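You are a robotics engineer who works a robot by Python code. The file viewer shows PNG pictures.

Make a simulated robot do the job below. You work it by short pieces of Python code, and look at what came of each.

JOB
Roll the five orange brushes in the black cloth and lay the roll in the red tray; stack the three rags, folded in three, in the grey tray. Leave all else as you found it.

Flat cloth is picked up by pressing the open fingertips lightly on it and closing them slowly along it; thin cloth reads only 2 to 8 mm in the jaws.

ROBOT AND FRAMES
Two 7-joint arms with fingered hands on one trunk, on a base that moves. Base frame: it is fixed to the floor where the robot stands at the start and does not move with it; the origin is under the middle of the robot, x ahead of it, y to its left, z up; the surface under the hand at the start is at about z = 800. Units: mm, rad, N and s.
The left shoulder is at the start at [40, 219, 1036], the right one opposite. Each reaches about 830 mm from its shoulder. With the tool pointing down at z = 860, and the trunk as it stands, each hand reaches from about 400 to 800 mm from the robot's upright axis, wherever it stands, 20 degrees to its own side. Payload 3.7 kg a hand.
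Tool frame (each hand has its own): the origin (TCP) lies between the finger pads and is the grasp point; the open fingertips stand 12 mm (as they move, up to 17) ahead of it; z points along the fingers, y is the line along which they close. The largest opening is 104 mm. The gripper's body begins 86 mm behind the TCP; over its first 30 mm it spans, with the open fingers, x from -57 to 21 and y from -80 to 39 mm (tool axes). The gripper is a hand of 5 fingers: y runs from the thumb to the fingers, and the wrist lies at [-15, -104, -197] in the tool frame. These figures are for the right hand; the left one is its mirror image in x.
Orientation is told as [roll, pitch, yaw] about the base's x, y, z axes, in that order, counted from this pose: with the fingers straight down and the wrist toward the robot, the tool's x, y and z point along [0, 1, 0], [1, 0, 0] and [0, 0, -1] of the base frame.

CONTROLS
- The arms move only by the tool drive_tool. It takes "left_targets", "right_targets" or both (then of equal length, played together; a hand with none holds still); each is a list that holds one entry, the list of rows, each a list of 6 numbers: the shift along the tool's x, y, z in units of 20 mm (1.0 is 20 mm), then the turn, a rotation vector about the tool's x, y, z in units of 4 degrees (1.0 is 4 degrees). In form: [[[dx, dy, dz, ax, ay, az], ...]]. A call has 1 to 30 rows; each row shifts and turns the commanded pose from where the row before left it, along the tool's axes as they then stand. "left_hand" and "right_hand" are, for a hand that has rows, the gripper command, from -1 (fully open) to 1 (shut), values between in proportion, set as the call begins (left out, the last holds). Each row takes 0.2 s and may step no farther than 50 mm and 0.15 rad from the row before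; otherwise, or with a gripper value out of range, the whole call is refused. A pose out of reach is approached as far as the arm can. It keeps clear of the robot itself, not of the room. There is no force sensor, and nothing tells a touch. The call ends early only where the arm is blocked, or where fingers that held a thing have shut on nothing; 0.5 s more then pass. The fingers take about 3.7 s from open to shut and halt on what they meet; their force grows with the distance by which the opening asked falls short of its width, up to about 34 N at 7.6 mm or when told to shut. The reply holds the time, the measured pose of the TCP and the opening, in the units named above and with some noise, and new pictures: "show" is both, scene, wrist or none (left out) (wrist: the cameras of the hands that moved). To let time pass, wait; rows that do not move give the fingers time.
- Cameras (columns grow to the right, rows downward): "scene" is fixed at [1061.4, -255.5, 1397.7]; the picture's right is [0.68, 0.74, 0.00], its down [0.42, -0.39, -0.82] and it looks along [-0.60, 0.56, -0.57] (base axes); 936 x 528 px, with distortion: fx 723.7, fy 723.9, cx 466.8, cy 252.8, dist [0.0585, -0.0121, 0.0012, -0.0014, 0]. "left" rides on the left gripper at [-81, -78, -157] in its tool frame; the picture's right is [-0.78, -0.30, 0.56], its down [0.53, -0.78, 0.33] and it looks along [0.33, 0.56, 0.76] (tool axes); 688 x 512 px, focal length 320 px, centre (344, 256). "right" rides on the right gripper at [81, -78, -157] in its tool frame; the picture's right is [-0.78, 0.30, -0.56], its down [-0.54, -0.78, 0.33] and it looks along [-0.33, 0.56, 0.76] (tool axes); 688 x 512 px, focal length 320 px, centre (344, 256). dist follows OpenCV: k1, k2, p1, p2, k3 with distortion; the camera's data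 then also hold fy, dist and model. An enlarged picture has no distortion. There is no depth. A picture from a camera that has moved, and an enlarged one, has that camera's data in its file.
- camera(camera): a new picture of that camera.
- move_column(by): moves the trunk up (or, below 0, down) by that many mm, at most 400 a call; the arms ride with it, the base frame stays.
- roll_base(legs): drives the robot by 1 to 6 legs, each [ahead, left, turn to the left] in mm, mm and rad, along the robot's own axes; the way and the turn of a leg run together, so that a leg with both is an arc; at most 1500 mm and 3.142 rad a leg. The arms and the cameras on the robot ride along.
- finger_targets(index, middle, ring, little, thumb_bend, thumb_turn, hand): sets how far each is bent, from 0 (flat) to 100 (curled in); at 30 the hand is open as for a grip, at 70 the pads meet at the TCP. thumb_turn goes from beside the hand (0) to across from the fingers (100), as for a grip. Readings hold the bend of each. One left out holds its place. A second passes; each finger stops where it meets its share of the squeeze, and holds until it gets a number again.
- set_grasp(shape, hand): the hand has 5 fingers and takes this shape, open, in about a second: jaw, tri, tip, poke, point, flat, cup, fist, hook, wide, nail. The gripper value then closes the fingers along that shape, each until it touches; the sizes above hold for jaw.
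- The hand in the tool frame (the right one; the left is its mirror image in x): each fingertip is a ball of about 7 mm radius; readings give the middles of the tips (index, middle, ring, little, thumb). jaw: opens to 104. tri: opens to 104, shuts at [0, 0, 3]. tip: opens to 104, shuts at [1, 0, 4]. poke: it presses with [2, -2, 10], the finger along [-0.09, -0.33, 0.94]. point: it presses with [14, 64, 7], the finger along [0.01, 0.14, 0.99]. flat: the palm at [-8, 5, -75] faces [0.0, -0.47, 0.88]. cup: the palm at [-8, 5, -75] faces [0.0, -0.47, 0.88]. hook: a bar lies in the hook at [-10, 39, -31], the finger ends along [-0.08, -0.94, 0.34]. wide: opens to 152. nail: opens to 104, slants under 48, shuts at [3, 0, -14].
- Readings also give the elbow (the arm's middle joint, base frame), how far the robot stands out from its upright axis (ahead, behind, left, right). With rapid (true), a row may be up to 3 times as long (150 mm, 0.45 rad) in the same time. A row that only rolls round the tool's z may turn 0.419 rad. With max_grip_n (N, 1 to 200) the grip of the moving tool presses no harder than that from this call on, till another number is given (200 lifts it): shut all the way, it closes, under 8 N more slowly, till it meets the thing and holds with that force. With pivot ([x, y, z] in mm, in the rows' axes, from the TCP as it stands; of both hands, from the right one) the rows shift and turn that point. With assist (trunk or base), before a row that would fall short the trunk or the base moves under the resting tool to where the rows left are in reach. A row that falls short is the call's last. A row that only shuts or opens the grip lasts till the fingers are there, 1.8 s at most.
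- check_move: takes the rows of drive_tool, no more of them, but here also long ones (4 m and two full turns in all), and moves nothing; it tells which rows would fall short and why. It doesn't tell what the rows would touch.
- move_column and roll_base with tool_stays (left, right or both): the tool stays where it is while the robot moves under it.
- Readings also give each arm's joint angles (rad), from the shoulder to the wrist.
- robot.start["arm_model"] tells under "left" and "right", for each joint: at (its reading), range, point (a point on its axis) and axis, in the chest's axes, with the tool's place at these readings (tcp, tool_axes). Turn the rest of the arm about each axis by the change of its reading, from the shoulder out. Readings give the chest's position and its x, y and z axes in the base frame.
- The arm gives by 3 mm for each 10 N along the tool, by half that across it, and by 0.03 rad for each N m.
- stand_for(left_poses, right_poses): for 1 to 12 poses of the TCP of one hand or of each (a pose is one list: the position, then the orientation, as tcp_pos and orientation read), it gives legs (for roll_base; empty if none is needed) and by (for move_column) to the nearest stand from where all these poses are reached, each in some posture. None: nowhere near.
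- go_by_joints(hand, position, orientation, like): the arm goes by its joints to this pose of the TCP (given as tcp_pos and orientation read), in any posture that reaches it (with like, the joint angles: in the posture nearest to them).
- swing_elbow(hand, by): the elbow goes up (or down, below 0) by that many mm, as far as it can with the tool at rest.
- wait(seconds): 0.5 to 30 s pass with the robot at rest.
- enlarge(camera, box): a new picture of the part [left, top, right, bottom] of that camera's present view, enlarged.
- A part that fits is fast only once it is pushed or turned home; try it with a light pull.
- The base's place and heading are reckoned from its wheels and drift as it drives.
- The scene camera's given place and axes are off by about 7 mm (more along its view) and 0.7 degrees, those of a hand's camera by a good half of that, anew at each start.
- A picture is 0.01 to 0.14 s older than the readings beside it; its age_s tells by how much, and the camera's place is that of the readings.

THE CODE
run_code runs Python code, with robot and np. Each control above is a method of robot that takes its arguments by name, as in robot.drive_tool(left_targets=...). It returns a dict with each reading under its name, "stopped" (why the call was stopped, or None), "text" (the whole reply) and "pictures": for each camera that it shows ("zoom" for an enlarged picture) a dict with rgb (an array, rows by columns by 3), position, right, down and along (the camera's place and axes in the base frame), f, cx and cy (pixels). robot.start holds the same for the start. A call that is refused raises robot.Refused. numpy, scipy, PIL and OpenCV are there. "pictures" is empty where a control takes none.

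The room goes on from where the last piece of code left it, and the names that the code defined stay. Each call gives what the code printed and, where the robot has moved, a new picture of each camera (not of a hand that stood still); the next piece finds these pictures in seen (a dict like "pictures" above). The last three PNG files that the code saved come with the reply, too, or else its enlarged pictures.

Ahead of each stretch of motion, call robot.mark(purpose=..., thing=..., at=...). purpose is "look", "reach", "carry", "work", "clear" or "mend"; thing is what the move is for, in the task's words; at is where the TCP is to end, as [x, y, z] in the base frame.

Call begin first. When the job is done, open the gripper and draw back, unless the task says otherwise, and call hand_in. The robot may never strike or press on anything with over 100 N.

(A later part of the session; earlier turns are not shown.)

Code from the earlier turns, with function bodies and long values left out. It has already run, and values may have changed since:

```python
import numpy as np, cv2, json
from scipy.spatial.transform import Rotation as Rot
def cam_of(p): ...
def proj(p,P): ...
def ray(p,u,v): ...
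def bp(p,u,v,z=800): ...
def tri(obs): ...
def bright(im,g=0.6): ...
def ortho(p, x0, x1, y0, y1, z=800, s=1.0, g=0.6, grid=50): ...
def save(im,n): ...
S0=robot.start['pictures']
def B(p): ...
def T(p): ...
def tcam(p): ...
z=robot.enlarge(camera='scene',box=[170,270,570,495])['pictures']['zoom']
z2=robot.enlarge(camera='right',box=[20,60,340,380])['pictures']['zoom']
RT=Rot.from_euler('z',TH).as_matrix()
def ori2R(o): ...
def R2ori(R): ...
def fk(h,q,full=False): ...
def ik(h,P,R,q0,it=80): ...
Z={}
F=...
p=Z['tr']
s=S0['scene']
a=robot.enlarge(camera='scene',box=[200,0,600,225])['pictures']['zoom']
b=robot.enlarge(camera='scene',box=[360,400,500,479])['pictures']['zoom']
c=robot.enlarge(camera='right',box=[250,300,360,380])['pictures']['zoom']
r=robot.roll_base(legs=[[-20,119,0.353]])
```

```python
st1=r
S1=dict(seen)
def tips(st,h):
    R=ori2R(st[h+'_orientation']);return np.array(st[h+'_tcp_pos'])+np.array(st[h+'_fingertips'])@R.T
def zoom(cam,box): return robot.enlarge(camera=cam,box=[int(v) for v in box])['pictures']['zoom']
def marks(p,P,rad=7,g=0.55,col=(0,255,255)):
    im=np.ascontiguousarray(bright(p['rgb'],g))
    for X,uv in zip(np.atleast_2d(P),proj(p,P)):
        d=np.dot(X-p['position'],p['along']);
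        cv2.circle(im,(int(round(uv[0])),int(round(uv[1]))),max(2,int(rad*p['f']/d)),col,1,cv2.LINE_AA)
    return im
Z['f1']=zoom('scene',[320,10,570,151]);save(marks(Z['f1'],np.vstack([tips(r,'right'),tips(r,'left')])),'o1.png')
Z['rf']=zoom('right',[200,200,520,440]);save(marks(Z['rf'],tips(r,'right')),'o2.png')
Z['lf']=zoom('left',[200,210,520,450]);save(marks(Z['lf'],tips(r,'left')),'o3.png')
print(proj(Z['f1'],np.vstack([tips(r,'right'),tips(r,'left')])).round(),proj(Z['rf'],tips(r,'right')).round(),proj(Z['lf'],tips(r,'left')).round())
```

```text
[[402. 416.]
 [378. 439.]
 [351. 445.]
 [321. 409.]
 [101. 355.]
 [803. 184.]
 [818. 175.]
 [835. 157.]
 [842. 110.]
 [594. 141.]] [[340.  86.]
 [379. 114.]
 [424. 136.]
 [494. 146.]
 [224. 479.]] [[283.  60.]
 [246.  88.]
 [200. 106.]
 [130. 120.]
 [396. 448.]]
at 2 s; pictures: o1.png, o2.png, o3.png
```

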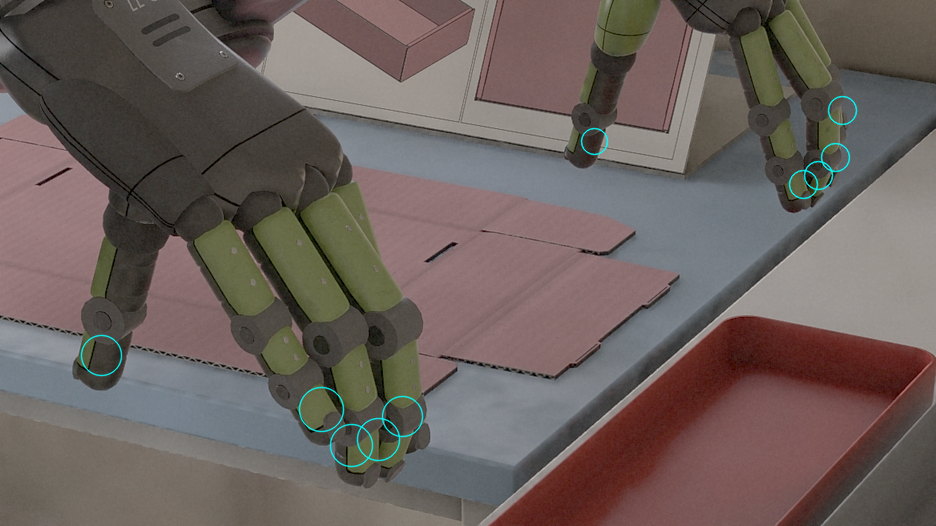

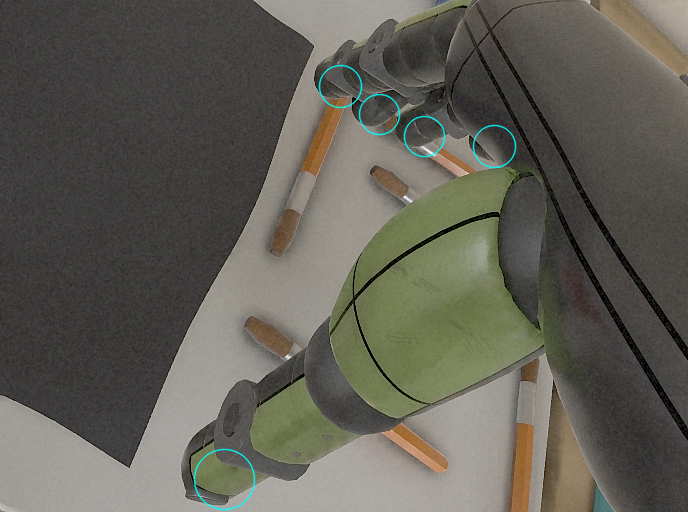

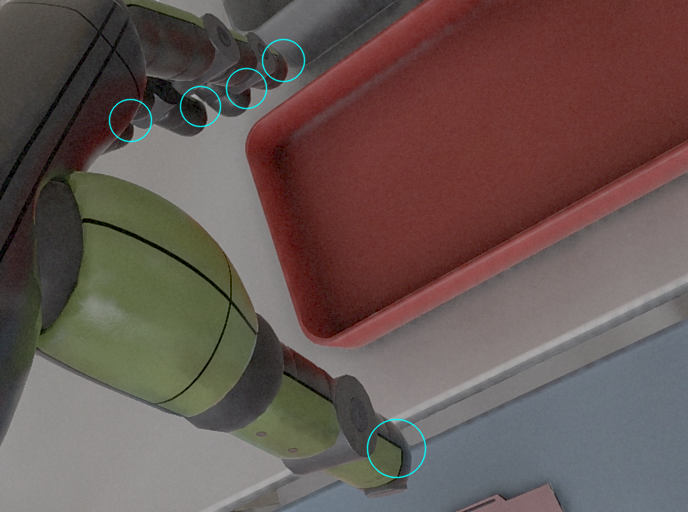

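```python
from scipy.optimize import least_squares
def corr(p,x,drift=None):
    q=dict(p);R=np.array([p['right'],p['down'],p['along']],float).T
    u,_,vt=np.linalg.svd(R);R=u@vt
    pos=np.array(p['position'])+R@x[:3];R=R@Rot.from_rotvec(x[3:6]).as_matrix()
    if drift is not None:
        D=Rot.from_euler('z',drift[2]).as_matrix();pos=D@pos+np.r_[drift[:2],0];R=D@R
    q['position']=pos;q['right'],q['down'],q['along']=R.T
    return q
# obs: (cam, stand, picture, u, v)
OB={}
def ob(n,*l): OB.setdefault(n,[]).extend(l)
for k,o in F.items():
    for p,u,v in o:
        cam='scene' if np.allclose(p['position'],S0['scene']['position']) else ('right' if p['position'][1]<200 else 'left')
        ob(k,(cam,0,p,u,v))
ob('FR',('right',1,Z['rf'],314,46));ob('NR',('right',1,Z['rf'],130,467),('scene',0,Z['base'],506,163))
ob('FL',('right',1,S1['right'],202,114));ob('Bt',('right',1,Z['rf'],274,254));ob('At',('right',1,Z['rf'],247,322));ob('Ae',('right',1,Z['rf'],446,468));ob('Ct',('right',1,Z['rf'],373,170));ob('Ee',('right',1,S1['right'],438,483))
ob('pk',('scene',0,S0['scene'],796,270),('right',1,S1['right'],263,19))
ob('bl',('scene',0,S0['scene'],710,396),('right',1,S1['right'],380,149),('left',0,S0['left'],370,37))
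ob('tc',('scene',0,S0['scene'],890,85),('left',1,S1['left'],132,211))
HZ={k:(1 if k in('NL','FL','FR','NR') else 0 if k=='tc' else None if k in('pk','bl') else 6) for k in OB}
tr_,tl_=tips(st1,'right'),tips(st1,'left')
KN=[('scene',Z['f1'],tr_[4],99,370,3),('scene',Z['f1'],tr_[2],356,465,3),('scene',Z['f1'],tl_[4],583,154,3),('scene',Z['f1'],tl_[0],795,199,3)]
KN+=[('right',Z['rf'],tr_[i],u,v,1.5) for i,u,v in[(0,335,79),(1,374,109),(2,418,130),(4,210,473)]]
KN+=[('left',Z['lf'],tl_[i],u,v,1.5) for i,u,v in[(0,269,63),(1,232,95),(2,188,115),(4,384,459)]]
def perp(p,u,v,X):
    o,d=ray(p,u,v);e=(X-o)-d*np.dot(X-o,d);return e
def BA(verbose=True,nst=1):
    names=list(OB);pics=[]
    for n in names:
        for cam,stn,p,u,v in OB[n]:
            key=(cam,tuple(np.round(np.array(p['position'])/5)))
            if cam!='scene' and not any(c==cam and np.linalg.norm(np.array(p['position'])-q)<4 for c,q in pics): pics.append((cam,np.array(p['position'])))
    def pid(cam,p): return int(np.argmin([np.linalg.norm(np.array(p['position'])-q)+(0 if c==cam else 1e4) for c,q in pics]))
    X0=np.array([bp(OB[n][0][2],*OB[n][0][3:5],802) for n in names])
    n0=19+3*nst;n1=n0+6*len(pics)
    sg=np.r_[4,4,7,[0.008]*3,[2.5]*3,[0.005]*3,[2.5]*3,[0.005]*3,5,np.tile([5,5,0.008],nst),np.tile([1.5,1.5,1.5,.002,.002,.002],len(pics))]
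    ci={'scene':0,'right':6,'left':12}
    def f(x):
        y=x[:n1]*sg;res=[x[:n1]];X=x[n1:].reshape(-1,3)
        for n,P in zip(names,X):
            for cam,stn,p,u,v in OB[n]:
                c=y[ci[cam]:ci[cam]+6].copy()
                if cam!='scene': i=pid(cam,p);c+=y[n0+6*i:n0+6*i+6]
                res.append(perp(corr(p,c,y[19+3*stn:22+3*stn] if cam!='scene' and stn<nst else None),u,v,P)/1.0)
            if HZ.get(n) is not None: res.append([(P[2]-800-y[18]-HZ[n])/1.0])
        for cam,p,P,u,v,s_ in KN: res.append(perp(corr(p,y[ci[cam]:ci[cam]+6]),u,v,P)/s_)
        return np.concatenate(res)
    s=least_squares(f,np.r_[np.zeros(n1),X0.ravel()],loss='soft_l1',f_scale=2)
    y=s.x[:n1]*sg
    print('cost',s.cost,'table z',800+y[18],'+-',5*np.sqrt(np.linalg.inv(s.jac.T@s.jac)[18,18]),'drift',y[19:n0].round(3))
    C={k:y[i:i+6] for k,i in ci.items()}
    for k in C: print(k,C[k][:3].round(1),np.degrees(C[k][3:]).round(2))
    return C,800+y[18],dict(zip(names,s.x[n1:].reshape(-1,3)))
CAL,ZT,PT=BA()
for k,v in PT.items(): print(k,T(v).round(1))
```

```text
cost 18.845597618242866 table z 799.5653600430547 +- 1.751412672012342 drift [-2.53  -0.98  -0.003]
scene [-3.4  1.4  2.7] [ 0.36  0.36 -0.3 ]
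right [ 2.7  1.9 -1. ] [ 0.2  -0.2   0.06]
left [ 3.6 -0.4  0.2] [0.37 0.12 0.41]
NL [375.  305.9 800.9]
FL [678.3 301.5 800.8]
FR [677.7  49.  800.5]
At [467.2  22.9 805.4]
Ae [ 446.5 -149.1  805.6]
Bt [513.3  20.4 805.3]
Be [685.4  16.5 805.5]
Ct [610.6 -29.  805.8]
Ce [ 604.6 -201.8  805.7]
Dt [656.8 -16.5 805.5]
De [ 665.4 -189.1  805.6]
Et [ 561.1 -213.9  805.7]
Ee [ 388.7 -225.3  805.5]
NR [374.5  52.9 800.6]
pk [941.2 341.6 802.2]
bl [886.5  41.9 800.5]
tc [1030.1 1165.1  799.1]
at 2 s; pictures: none, as the robot has not moved
```

```python
from scipy.spatial.transform import Slerp
def TP(u,v,z,roll=0,pitch=0,yaw=0):
    return (B([u,v,z]),RT@ori2R(np.radians([roll,pitch,yaw])))
def show(PR): 
    return np.r_[T(PR[0]),np.degrees(R2ori(RT.T@PR[1]))].round(1).tolist()
def meas(st,h): return (np.array(st[h+'_tcp_pos'],float),ori2R(st[h+'_orientation']))
ST=st1
CMD={h:meas(ST,h) for h in('left','right')}
def wid(w): return float(np.clip(1-w/52.,-1,1))
def dense(poses,rnd):
    # poses -> dense (P,rotvec rel. first) path with rounded corners
    Rf=poses[len(poses)//2][1]
    V=[np.r_[p,Rot.from_matrix(R@Rf.T).as_rotvec()] for p,R in poses]
    return np.array(V),Rf
def plan(W,step=32,ang=0.11,rnd=25,ease=2,n=None):
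    hs=list(W);VV=[];Rf={}
    for h in hs:
        V,Rf[h]=dense([CMD[h]]+list(W[h]),rnd);VV.append(V)
    V=np.hstack(VV)
    def ln(d):
        d=np.atleast_2d(d)
        return np.max([np.maximum(np.linalg.norm(d[:,6*i:6*i+3],axis=1)/step,np.linalg.norm(d[:,6*i+3:6*i+6],axis=1)/ang) for i in range(len(hs))],axis=0)
    pts=[V[0]]
    for i in range(1,len(V)-1):
        a,b=V[i-1]-V[i],V[i+1]-V[i]
        fa=min(.5,rnd/step/max(ln(a)[0],1e-6));fb=min(.5,rnd/step/max(ln(b)[0],1e-6))
        for t in np.linspace(0,1,9): pts.append(V[i]+(1-t)**2*fa*a+t*t*fb*b)
    pts.append(V[-1]);pts=np.array(pts)
    s=np.r_[0,np.cumsum(ln(np.diff(pts,axis=0))+1e-9)]
    N=n or 1
    while True:
        k=np.arange(N)+1.;w=np.minimum(1,np.minimum(k,k[::-1])/(ease+1.))
        if n or w.sum()>=s[-1]: break
        N+=1
    ss=np.cumsum(w)/w.sum()*s[-1]
    Q=np.array([np.interp(ss,s,pts[:,j]) for j in range(pts.shape[1])]).T
    return {h:[(q[6*i:6*i+3],Rot.from_rotvec(q[6*i+3:6*i+6]).as_matrix()@Rf[h]) for q in Q] for i,h in enumerate(hs)}
def rows_of(h,seq,start=None):
    P,R=start or CMD[h];out=[]
    for p,r_ in seq:
        out.append(np.r_[R.T@(p-P)/20,Rot.from_matrix(R.T@r_).as_rotvec()/np.radians(4)].round(4).tolist());P,R=p,r_
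    return out
def chk(S):
    n=len(next(iter(S.values())));idx=sorted(set(np.linspace(0,n-1,min(n,30)).round().astype(int)))
    r=robot.check_move(**{h+'_targets':[rows_of(h,[S[h][i] for i in idx])] for h in S});return r
def rep(hs=('left','right')):
    for h in hs:
        m=meas(ST,h);print(h,'t',ST['t'],'at',show(m),'err',T(m[0]-CMD[h][0]).round(1),'w',ST[h+'_width'],'q',np.round(ST[h+'_joint angles'],2).tolist())
def run(S,grip={},quiet=False,**kw):
    global ST
    n=len(next(iter(S.values())))
    for i in range(0,n,30):
        a={h+'_targets':[rows_of(h,S[h][i:i+30])] for h in S}
        for h,w in grip.items(): a[h+'_hand']=wid(w)
        ST=robot.drive_tool(**a,**kw)
        for h in S: CMD[h]=S[h][i:i+30][-1]
        if ST['stopped']:
            print('STOPPED',ST['stopped']);rep(S);raise RuntimeError('stopped')
    if not quiet: rep(S)
    return ST
def go(W,grip={},step=32,ang=0.11,rnd=25,ease=2,n=None,**kw): return run(plan(W,step,ang,rnd,ease,n),grip,**kw)
def hold(grip,n=1,**kw): return run({h:[CMD[h]]*n for h in grip},grip,**kw)
def mark(purpose,thing,PR): robot.mark(purpose=purpose,thing=thing,at=np.round(PR[0]).tolist())
def cc(p,cam): return tcam(corr(p,CAL[cam]))
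def pic(cam,box=None):
    p=zoom(cam,box) if box is not None else robot.camera(camera=cam)['pictures'][cam]
    return cc(p,cam)
S=plan({'right':[TP(457,-60,900,yaw=-7),TP(457,-60,845,yaw=-7)]},rnd=60)
print(len(S['right']));c=chk(S);print(c)
```

```text
11
{'stopped': None, 'text': 'every row is in reach\nright fingertips at the last pose, as now bent (base frame): [[505.0, 118.0, 843.0], [509.0, 102.0, 842.0], [513.0, 85.0, 846.0], [515.0, 70.0, 865.0], [392.0, 86.0, 844.0]]', 'every row is in reach': '', 'right fingertips at the last pose, as now bent (base frame)': [[505.0, 118.0, 843.0], [509.0, 102.0, 842.0], [513.0, 85.0, 846.0], [515.0, 70.0, 865.0], [392.0, 86.0, 844.0]], 'pictures': {}}
at 2 s; pictures: scene
```

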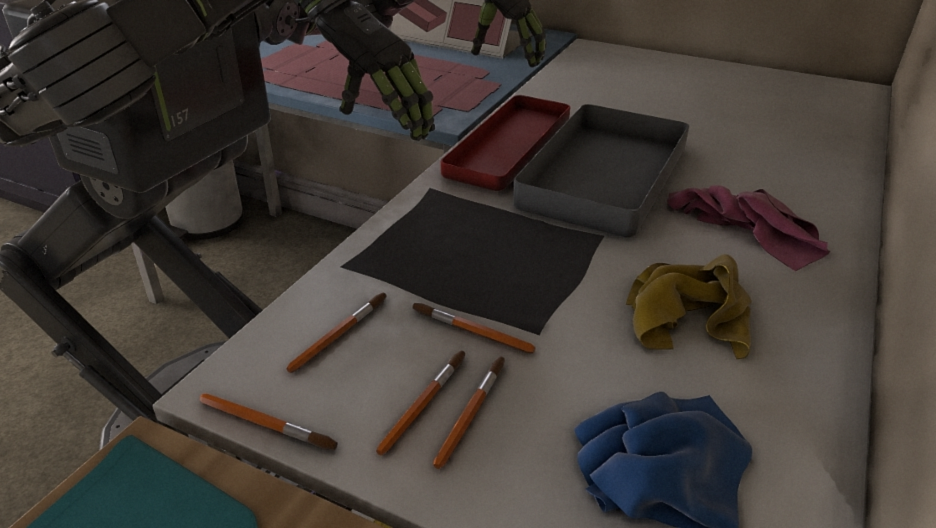

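```python
mark('reach','orange brush',TP(457,-60,812))
run(S,{'right':32})
print(ST['right_fingertips'],ST['right_bend'],ST['chest position'],ST['right_elbow'])
def tt(h): return T(tips(ST,h))
print(tt('right').round(1))
p=pic('right',[120,200,460,453]);save(marks(p,np.vstack([tt('right'),T(PT['At']),T(PT['Ae'])])),'o1.png')
p2=pic('scene',[220,230,460,400]);save(marks(p2,np.vstack([tt('right'),T(PT['At']),T(PT['Ae'])])),'o2.png')
```

```text
right t 5.2 at [456.2, -60.2, 846.5, 0.0, -0.1, -6.9] err [-0.8 -0.2  1.5] w 31.3 q [1.63, 0.92, -1.6, 2.21, -2.18, 1.46, -1.7]
[[5.6, 22.1, 4.1], [-10.9, 23.4, 4.3], [-26.8, 24.0, 0.1], [-41.8, 24.9, -11.2], [0.3, -23.8, 2.8]] [58.0, 57.0, 58.0, 58.0, 58.0, 100.0] [-40.5, 116.1, 1035.1] [347.8, -232.9, 1046.7]
[[ 478.9  -57.3  842.4]
 [ 478.2  -73.8  842.2]
 [ 476.8  -89.7  846.4]
 [ 475.9 -104.7  857.7]
 [ 432.7  -57.   843.7]]
at 5 s; pictures: scene, right, o1.png, o2.png
```

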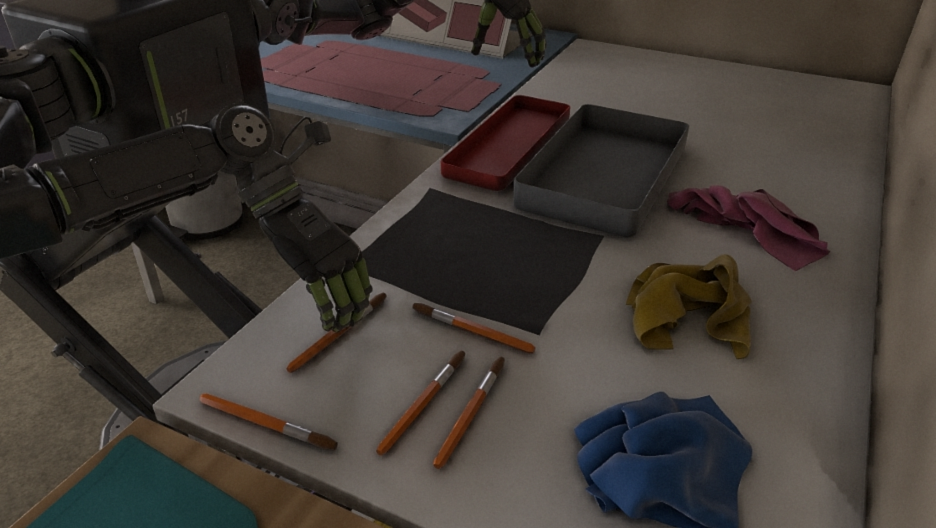

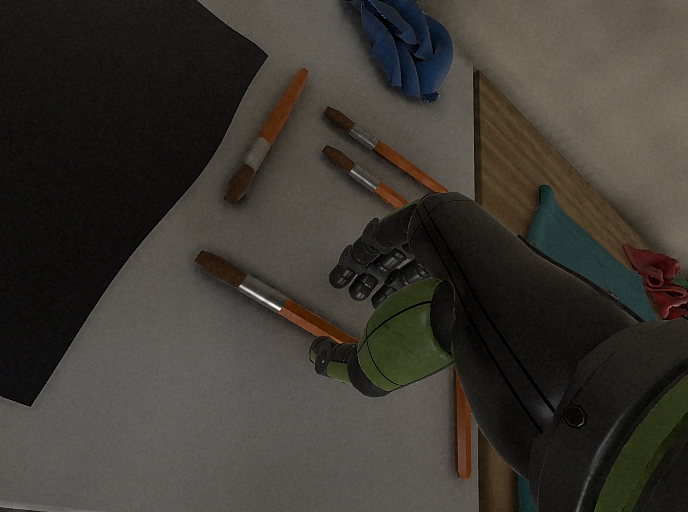

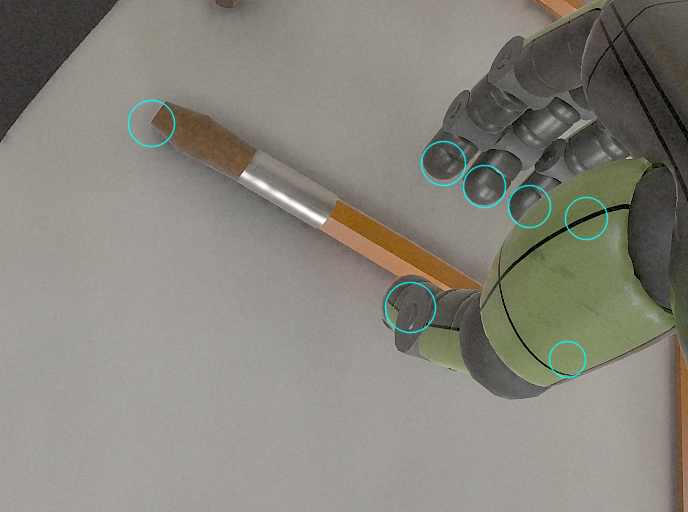

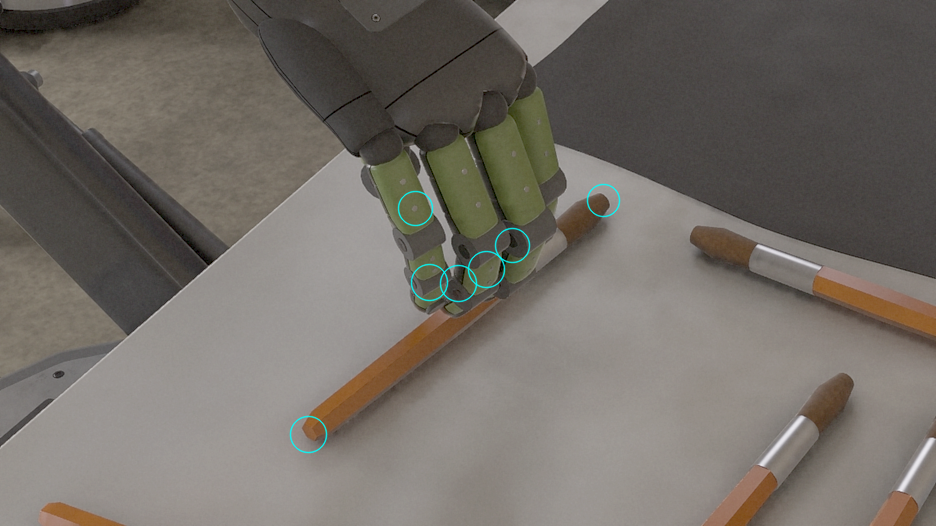

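```python
pa=zoom('right',[170,30,490,268]);save(marks(cc(pa,'right'),T(np.array([PT[k] for k in('At','Bt','Be','Ct','Dt','FR')])),rad=2),'o1.png')
pb=zoom('right',[0,300,285,512]);save(marks(cc(pb,'right'),T(np.array([PT[k] for k in('NR',)])),rad=2),'o2.png')
pc=zoom('right',[400,400,550,512]);save(marks(cc(pc,'right'),T(np.array([PT[k] for k in('Ee',)])),rad=2),'o3.png')
```

```text
at 5 s; pictures: o1.png, o2.png, o3.png
```

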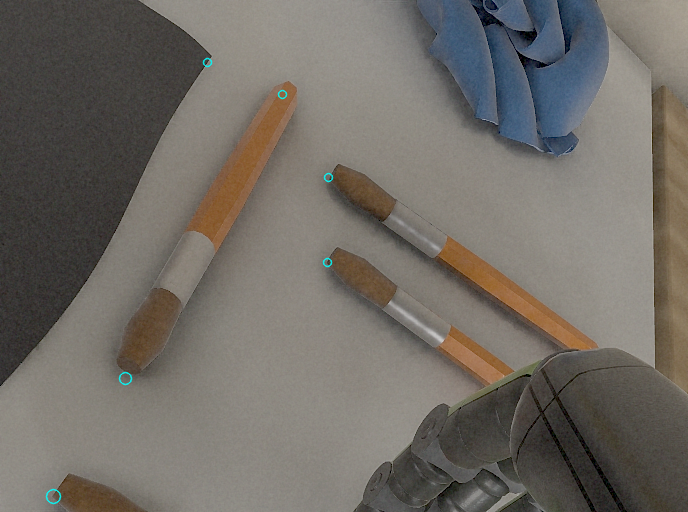

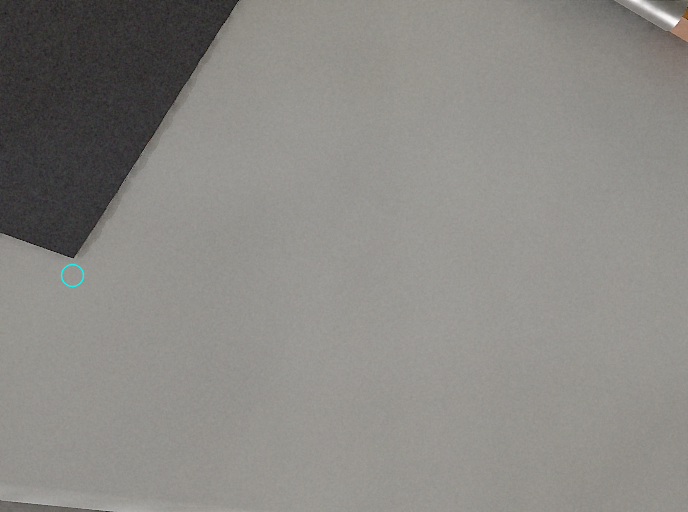

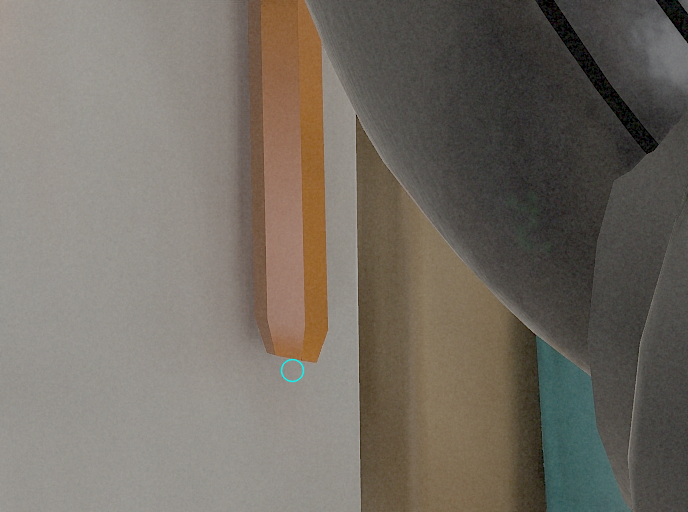

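```python
new={'FR':(pa,212,55),'Be':(pa,290,87),'Bt':(pa,129,369),'Dt':(pa,334,171),'Ct':(pa,333,255),'At':(pa,63,484),'NR':(pb,74,258),'Ee':(pc,292,357)}
def pnp(new,cam,rot=0.002):
    def f(x):
        res=[x[3:]/rot]
        for k,(p,u,v) in new.items():
            q=corr(p,CAL[cam]);q=corr(q,np.r_[0,0,0,x[3:]]);q['position']=q['position']+B(x[:3])
            res.append(perp(q,u,v,PT[k])/0.7)
        return np.concatenate(res)
    s=least_squares(f,np.zeros(6));print('true-told (table axes)',s.x[:3].round(1),np.degrees(s.x[3:]).round(2),s.cost);return s.x
pnp(new,'right');pnp(new,'right',0.02)
for k,(p,u,v) in new.items(): ob(k,('right',1,p,u,v))
t_=tips(ST,'right');pz=zoom('right',[120,200,460,453])
KN+=[('right',pz,t_[0],444,157,0.8),('right',pz,t_[1],485,184,0.8),('right',pz,t_[2],529,205,0.8),('right',pz,t_[4],408,301,1.0)]
CAL,ZT,PT=BA()
for k,v in PT.items(): print(k,T(v).round(1))
pnp(new,'right')
```

```text
true-told (table axes) [-2.6  0.2 -2. ] [-0.   -0.02 -0.23] 7.110412387593916
true-told (table axes) [-2.4  1.3 -2.4] [-0.04  0.25 -0.48] 3.1116647323601705
cost 24.882623478229817 table z 800.353763743914 +- 1.586239395106499 drift [-1.646 -0.355 -0.004]
scene [-3.3  1.6  3.1] [ 0.38  0.36 -0.32]
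right [ 2.5  3.  -0.8] [ 0.25 -0.16 -0.04]
left [ 3.7 -0.4 -0.3] [0.4  0.12 0.35]
NL [375.7 305.2 801.7]
FL [678.5 300.8 801.5]
FR [678.   48.4 801.4]
At [468.   22.1 806.3]
Ae [ 447.3 -149.4  806.4]
Bt [513.7  19.9 806. ]
Be [685.9  15.6 806.5]
Ct [611.1 -29.6 806.6]
Ce [ 605.2 -202.   806.5]
Dt [657.3 -17.2 806.4]
De [ 665.8 -189.4  806.4]
Et [ 561.7 -214.2  806.5]
Ee [ 389.5 -225.3  806. ]
NR [375.1  52.6 801.3]
pk [941.  341.1 802.9]
bl [886.5  41.4 801.4]
tc [1029.8 1164.9  799.8]
true-told (table axes) [-1.2  0.1 -1. ] [-0.02 -0.01 -0.14] 2.851220191703744
at 5 s; pictures: 027_zoom.png
```

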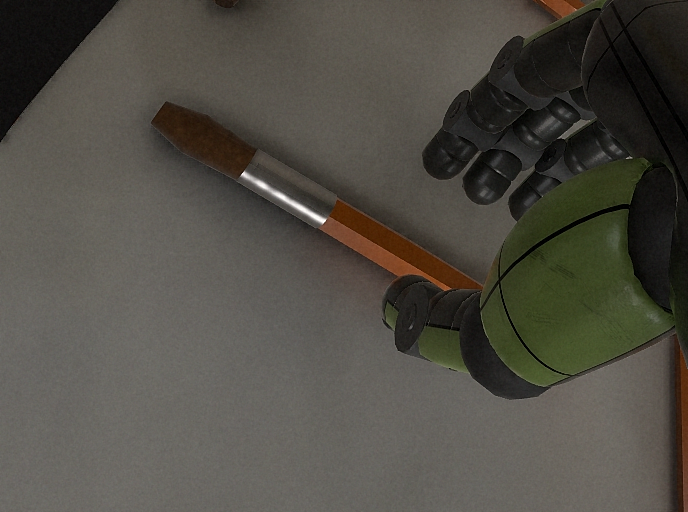

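```python
go({'right':[TP(459,-60,811.5,yaw=-7)]},step=14)
print(ST['right_fingertips'],tt('right')[:,2].round(1))
p=pic('right',[220,220,460,400]);save(marks(p,tt('right')),'o1.png')
p2=pic('scene',[260,270,420,360]);save(marks(p2,tt('right')),'o2.png')
```

```text
right t 6.6 at [458.3, -60.5, 815.1, 0.1, -0.3, -7.0] err [-0.7 -0.5  3.6] w 31.6 q [1.58, 0.92, -1.67, 2.2, -2.27, 1.4, -1.66]
[[5.6, 22.1, 4.1], [-10.9, 23.4, 4.3], [-26.8, 24.0, 0.1], [-41.8, 24.9, -11.2], [0.1, -22.7, 2.7]] [811.1 810.9 815.1 826.3 812.3]
at 7 s; pictures: scene, right, o1.png, o2.png
```

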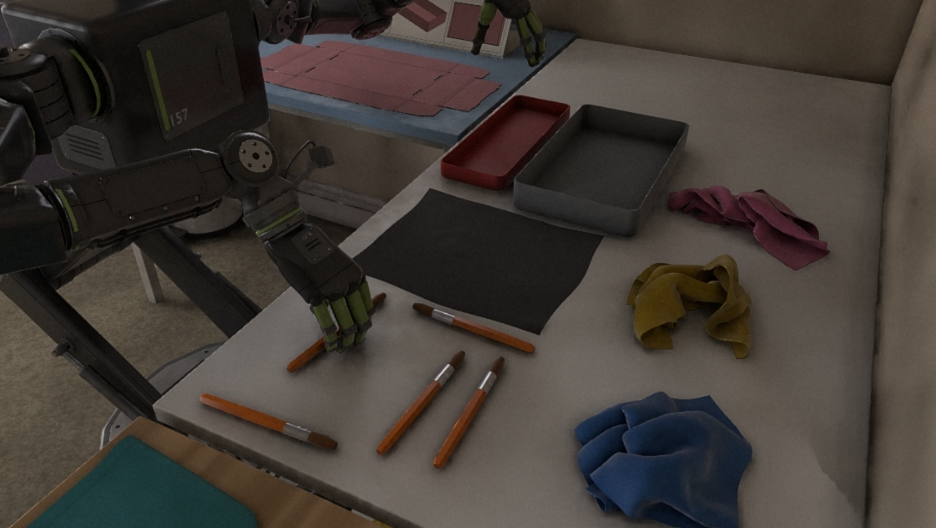

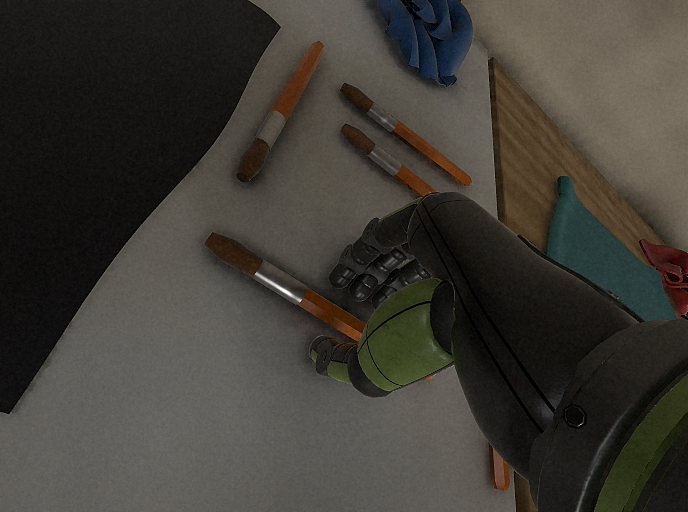

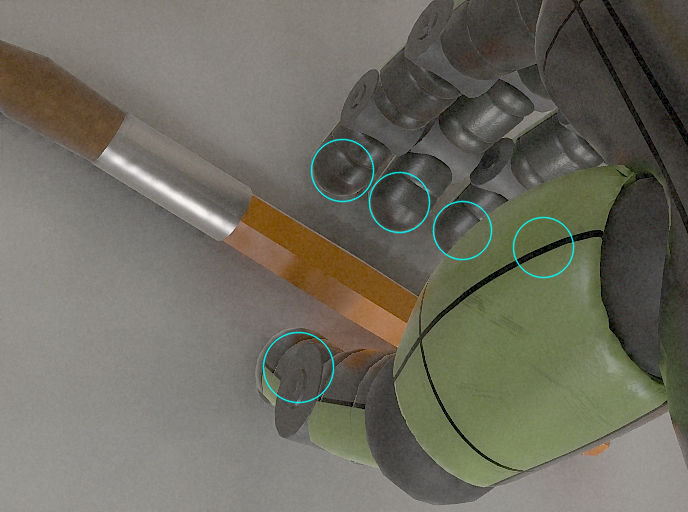

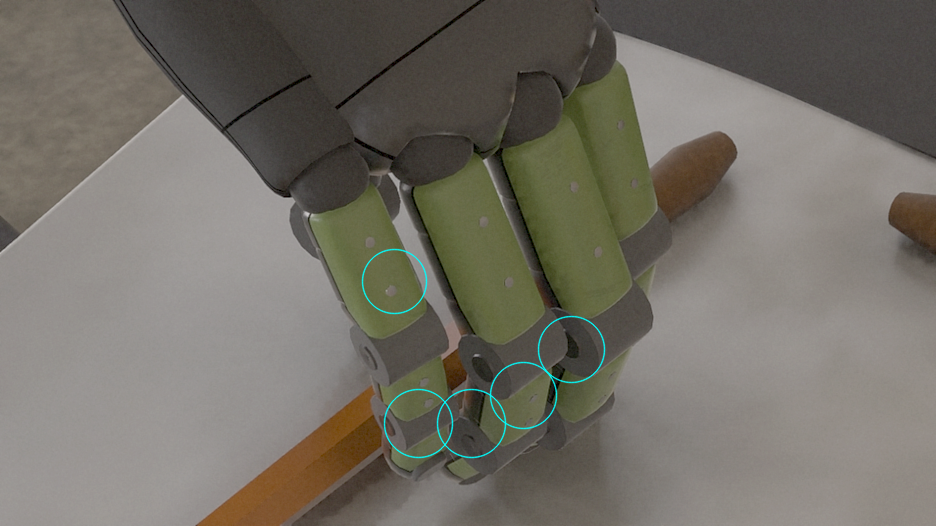

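```python
go({'right':[TP(459,-60,812.5,yaw=-7)]},{'right':0},n=4,max_grip_n=8)
print(ST['right_fingertips'],tt('right')[:,2].round(1))
p=pic('right',[190,200,460,400]);save(marks(p,tt('right')),'o1.png')
```

```text
right t 8.5 at [458.6, -60.2, 815.6, -0.0, -0.2, -6.9] err [-0.4 -0.2  3.1] w 6.5 q [1.58, 0.92, -1.67, 2.19, -2.27, 1.4, -1.66]
[[6.1, 8.6, 3.9], [-11.7, 9.5, 3.8], [-28.9, 6.2, 1.5], [-42.8, 5.9, -12.3], [0.7, -15.1, 2.9]] [811.7 811.8 814.1 827.9 812.7]
at 9 s; pictures: scene, right, o1.png
```

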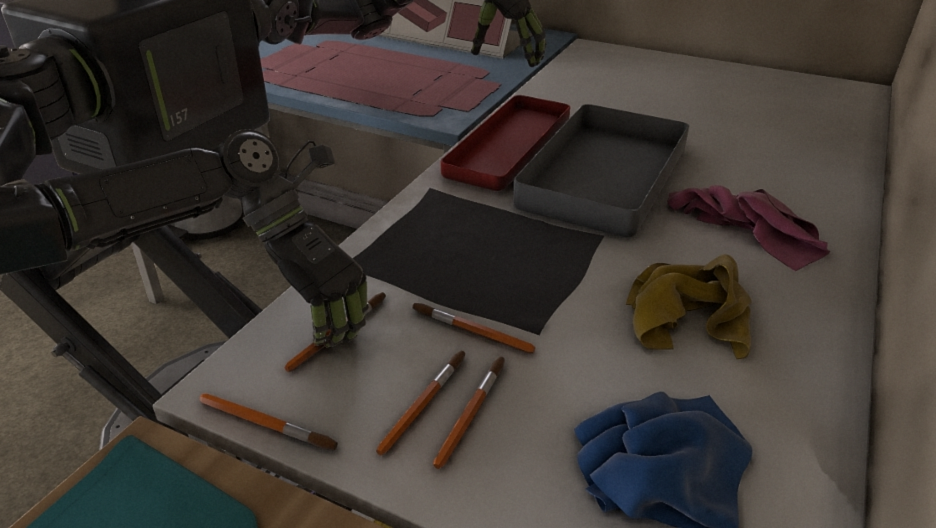

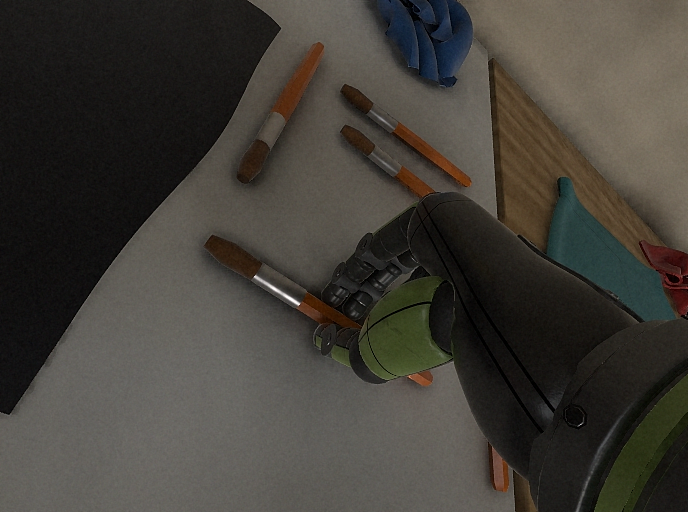

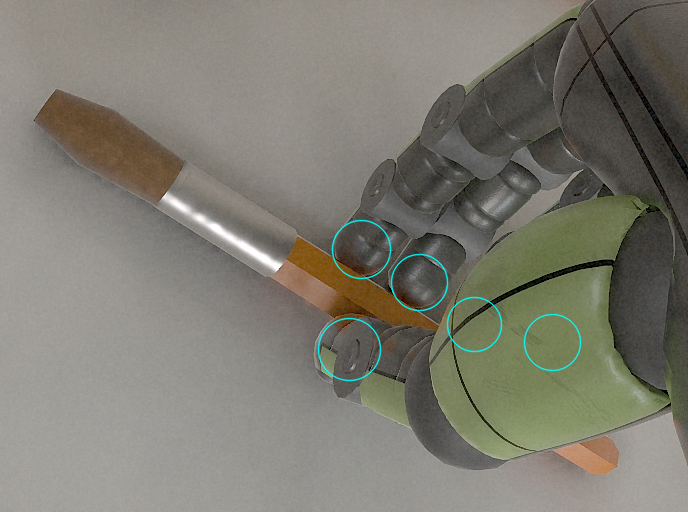

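```python
mark('carry','orange brush',TP(495,179,817))
go({'right':[TP(459,-60,842,yaw=-7)]},step=10)
print(ST['right_fingertips'],tt('right')[:,2].round(1))
p=pic('right',[190,200,460,400]);save(marks(p,tt('right')),'o1.png')
p2=pic('scene',[260,260,420,380]);save(marks(p2,tt('right')),'o2.png')
```

```text
STOPPED stopped in row 5 (right hand): the held thing left the tool; the commanded pose is now the measured one
right t 10.1 at [458.1, -60.6, 843.6, 0.0, -0.1, -7.0] err [-0.9 -0.6  1.6] w 0.0 q [1.63, 0.92, -1.62, 2.2, -2.18, 1.44, -1.7]
Traceback (most recent call last):
  File "code16", line 3, in <module>
    go({'right':[TP(459,-60,842,yaw=-7)]},step=10)
    ~~^^^^^^^^^^^^^^^^^^^^^^^^^^^^^^^^^^^^^^^^^^^^
  File "code10", line 62, in go
    def go(W,grip={},step=32,ang=0.11,rnd=25,ease=2,n=None,**kw): return run(plan(W,step,ang,rnd,ease,n),grip,**kw)
                                                                         ~~~^^^^^^^^^^^^^^^^^^^^^^^^^^^^^^^^^^^^^^^
  File "code10", line 59, in run
    print('STOPPED',ST['stopped']);rep(S);raise RuntimeError('stopped')
                                          ^^^^^^^^^^^^^^^^^^^^^^^^^^^^^
RuntimeError: stopped
at 10 s; pictures: scene, right
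```

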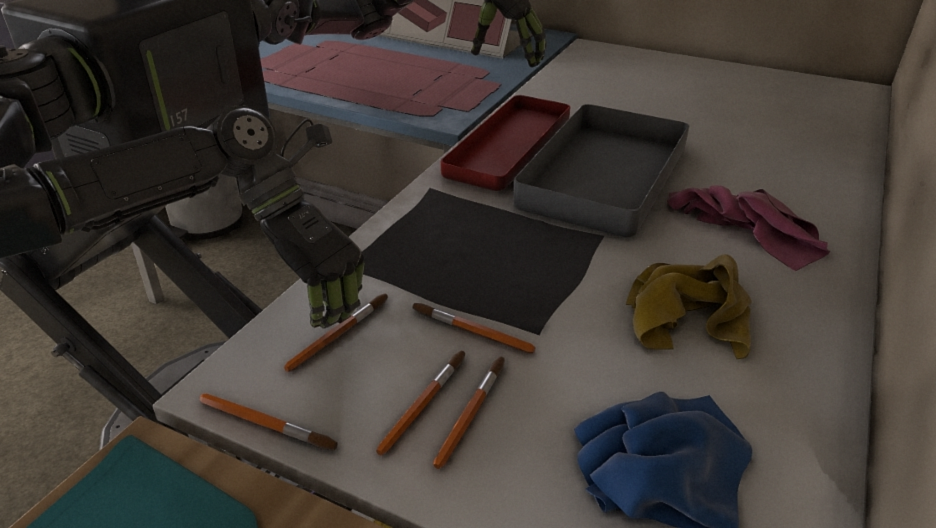

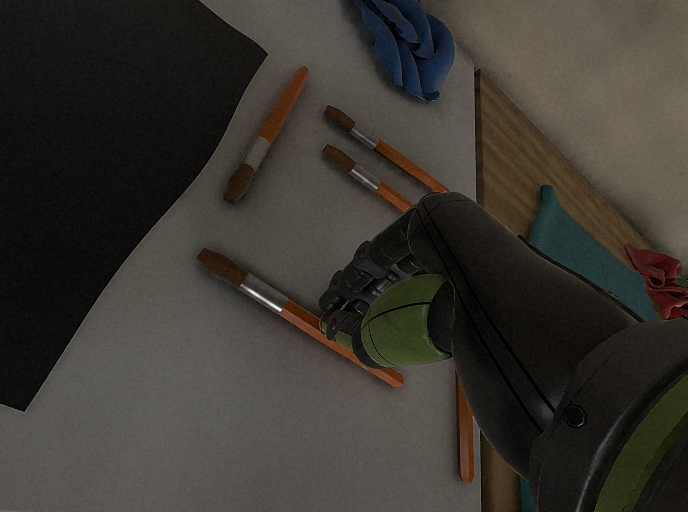

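```python
print(ST['right_fingertips'])
p2=pic('scene',[280,270,380,345]);save(marks(p2,tt('right')),'o1.png')
CMD['right']=meas(ST,'right')
mark('mend','orange brush',TP(457,-63,800))
ST=robot.set_grasp(shape='nail',hand='right');print(ST['right_fingertips'],ST['right_width'])
go({'right':[TP(457,-63,838,yaw=-7)]},{'right':26},n=8,max_grip_n=200)
print(ST['right_fingertips'],ST['right_bend'],tt('right').round(1))
p=pic('right',[190,180,460,400]);save(marks(p,tt('right')),'o2.png')
p2=pic('scene',[260,250,420,380]);save(marks(p2,tt('right')),'o3.png')
```

```text
[[6.3, 3.7, 5.2], [-11.0, 3.9, 4.1], [-27.8, 2.9, 0.0], [-42.8, 5.9, -12.3], [-0.2, -5.6, 3.3]]
[[0.9, 55.6, 3.9], [-9.5, -6.3, -44.1], [-24.3, -8.4, -54.4], [-35.6, -8.4, -58.2], [-0.1, -56.2, 2.9]] 95.2
right t 14.4 at [457.1, -62.7, 838.5, 0.0, -0.1, -7.0] err [0.1 0.3 0.5] w 25.7 q [1.62, 0.93, -1.63, 2.2, -2.2, 1.44, -1.69]
[[2.6, 20.2, -13.9], [-8.8, -3.2, -47.2], [-25.4, -7.5, -54.7], [-35.6, -8.4, -60.2], [1.9, -21.1, -14.9]] [71.0, 93.0, 95.0, 96.0, 50.0, 100.0] [[477.5 -62.6 852.4]
 [452.8 -71.1 885.7]
 [446.5 -87.  893.2]
 [444.3 -97.  898.7]
 [436.4 -58.3 853.4]]
at 14 s; pictures: scene, right, o1.png, o2.png, o3.png
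```

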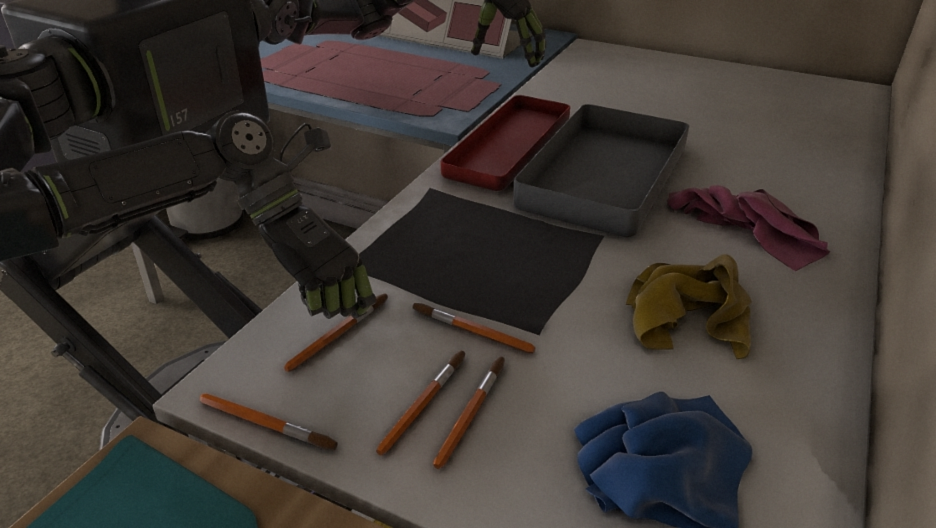

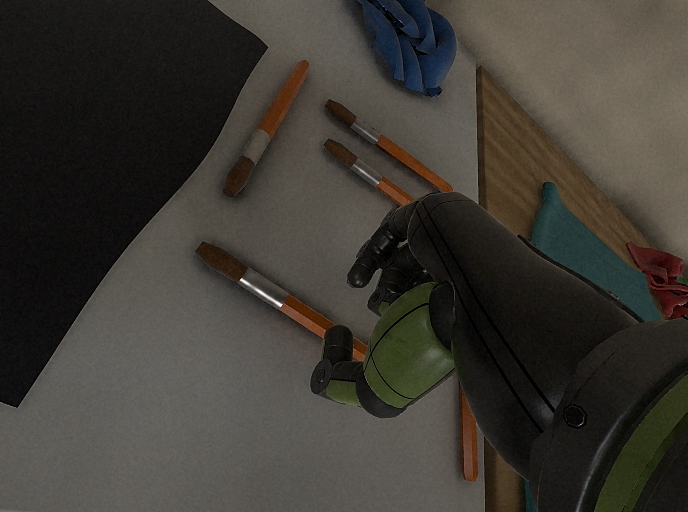

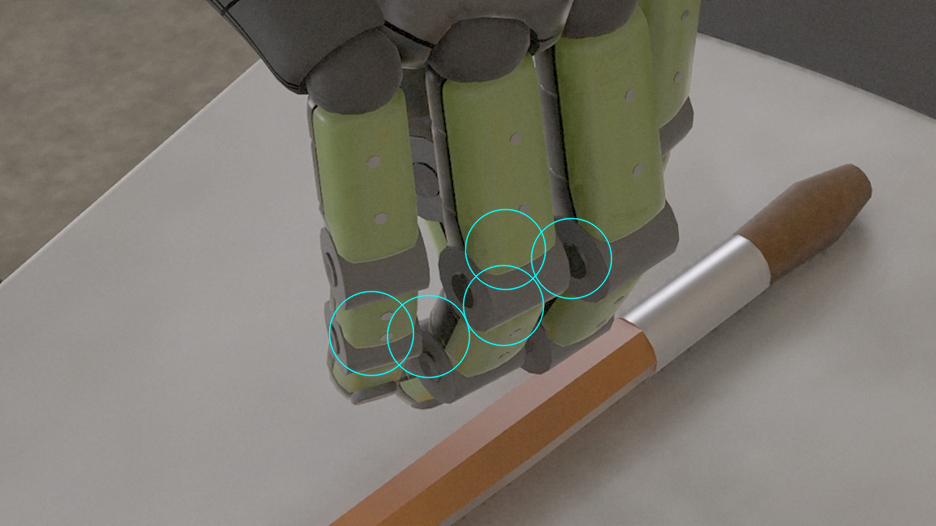

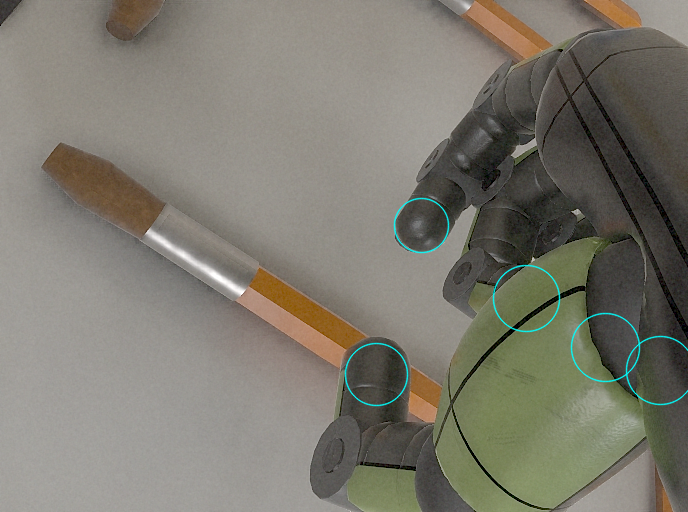

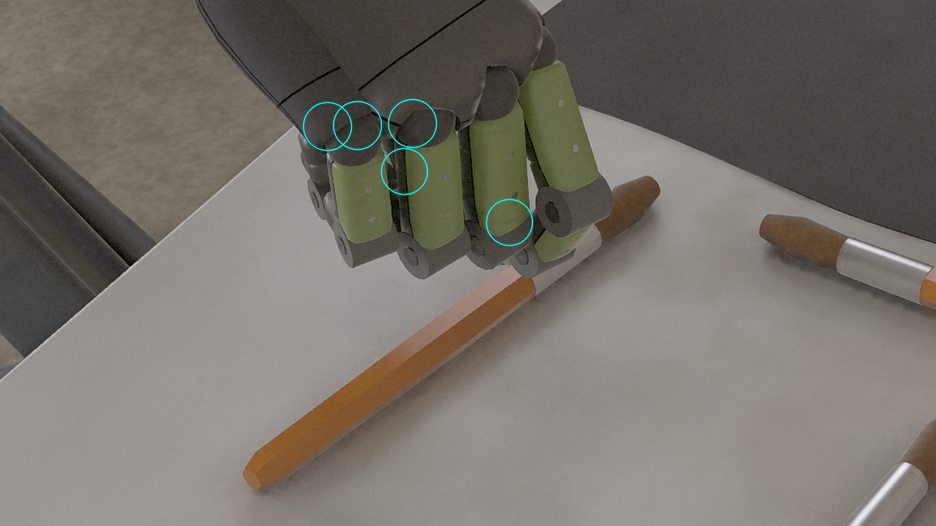

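```python
a=bp(p,52,157,807);b=bp(p,247,284,807);e=bp(p2,252,479,806.4);a2=bp(p2,655,185,806.4)
print(a,b,e,a2)
d=(a-b)/np.linalg.norm(a-b);c=a-d*85;print(c,np.degrees(np.arctan2(-d[0],d[1])))
go({'right':[TP(c[0]+0.5,c[1]-2,796.5,yaw=-8)]},step=14)
print(ST['right_fingertips'],tt('right')[[0,4]].round(1))
p=pic('right',[190,200,460,420]);save(marks(p,tt('right')[[0,4]]),'o1.png')
```

```text
[472.36337533  21.09962116 807.        ] [461.98983218 -38.55678443 807.        ] [ 443.65092093 -148.31021682  806.4       ] [471.9892207   21.21377575 806.4       ]
[457.80139739 -62.64372961 807.        ] -9.864423584745913
right t 15.7 at [458.5, -64.2, 796.8, -0.1, 0.0, -7.9] err [0.2 0.5 0.3] w 25.7 q [1.53, 0.92, -1.68, 2.19, -2.32, 1.4, -1.64]
[[2.6, 20.2, -13.9], [-8.8, -3.2, -47.2], [-25.4, -7.5, -54.7], [-35.6, -8.4, -60.2], [1.9, -21.1, -14.9]] [[478.9 -64.4 810.7]
 [437.9 -59.4 811.7]]
at 16 s; pictures: scene, right, o1.png
```

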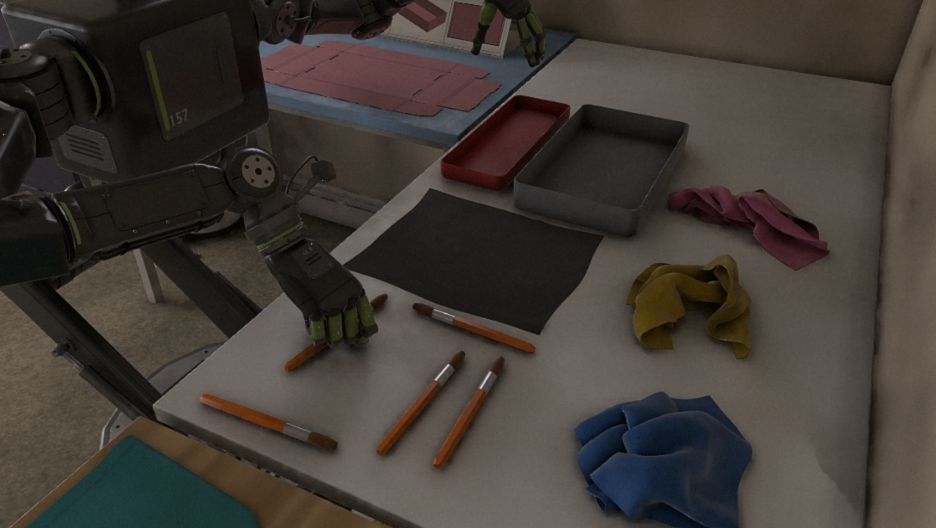

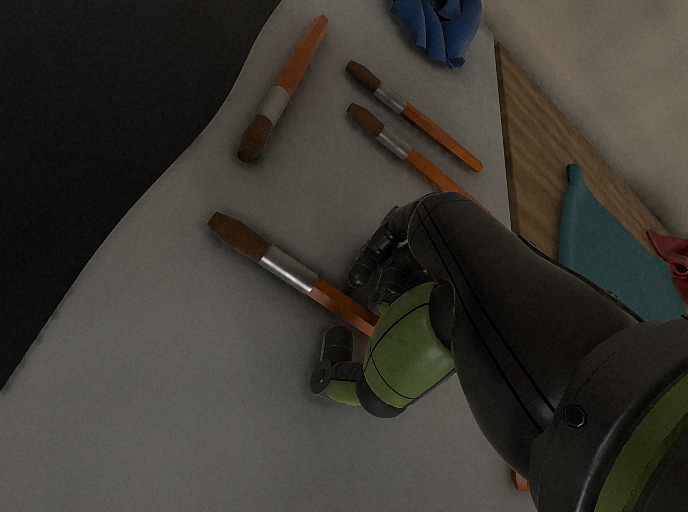

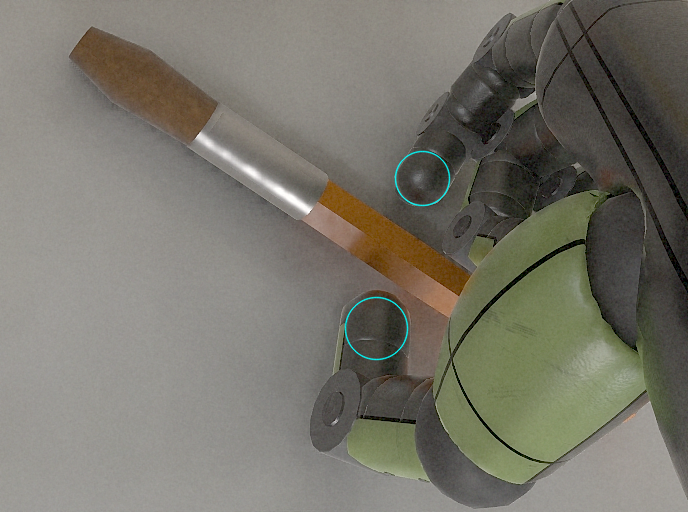

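```python
go({'right':[TP(c[0]+0.5,c[1]-2,794,yaw=-8)]},n=1)
print(ST['right_fingertips'][0],ST['right_fingertips'][4])
if meas(ST,'right')[0][2]-CMD['right'][0][2]>0.9:
    hold({'right':0},max_grip_n=5)
    print(ST['right_fingertips'],tt('right')[[0,4]].round(1))
p=pic('right',[190,200,460,420]);save(marks(p,tt('right')[[0,4]]),'o1.png')
```

```text
right t 16.1 at [459.0, -64.3, 796.0, 0.0, -0.2, -7.9] err [0.7 0.4 2. ] w 26.0 q [1.53, 0.92, -1.68, 2.19, -2.33, 1.39, -1.64]
[2.6, 20.2, -13.9] [1.9, -21.1, -14.9]
right t 17.6 at [458.2, -64.2, 795.7, 0.0, -0.2, -7.9] err [-0.1  0.5  1.7] w 10.2 q [1.53, 0.92, -1.68, 2.19, -2.33, 1.39, -1.64]
[[3.5, 10.7, -13.7], [-8.9, -3.4, -52.1], [-24.5, -7.4, -59.9], [-36.1, -8.4, -65.3], [2.8, -14.2, -15.0]] [[469.2 -62.2 809.4]
 [444.4 -59.4 810.6]]
at 18 s; pictures: scene, right, o1.png
```

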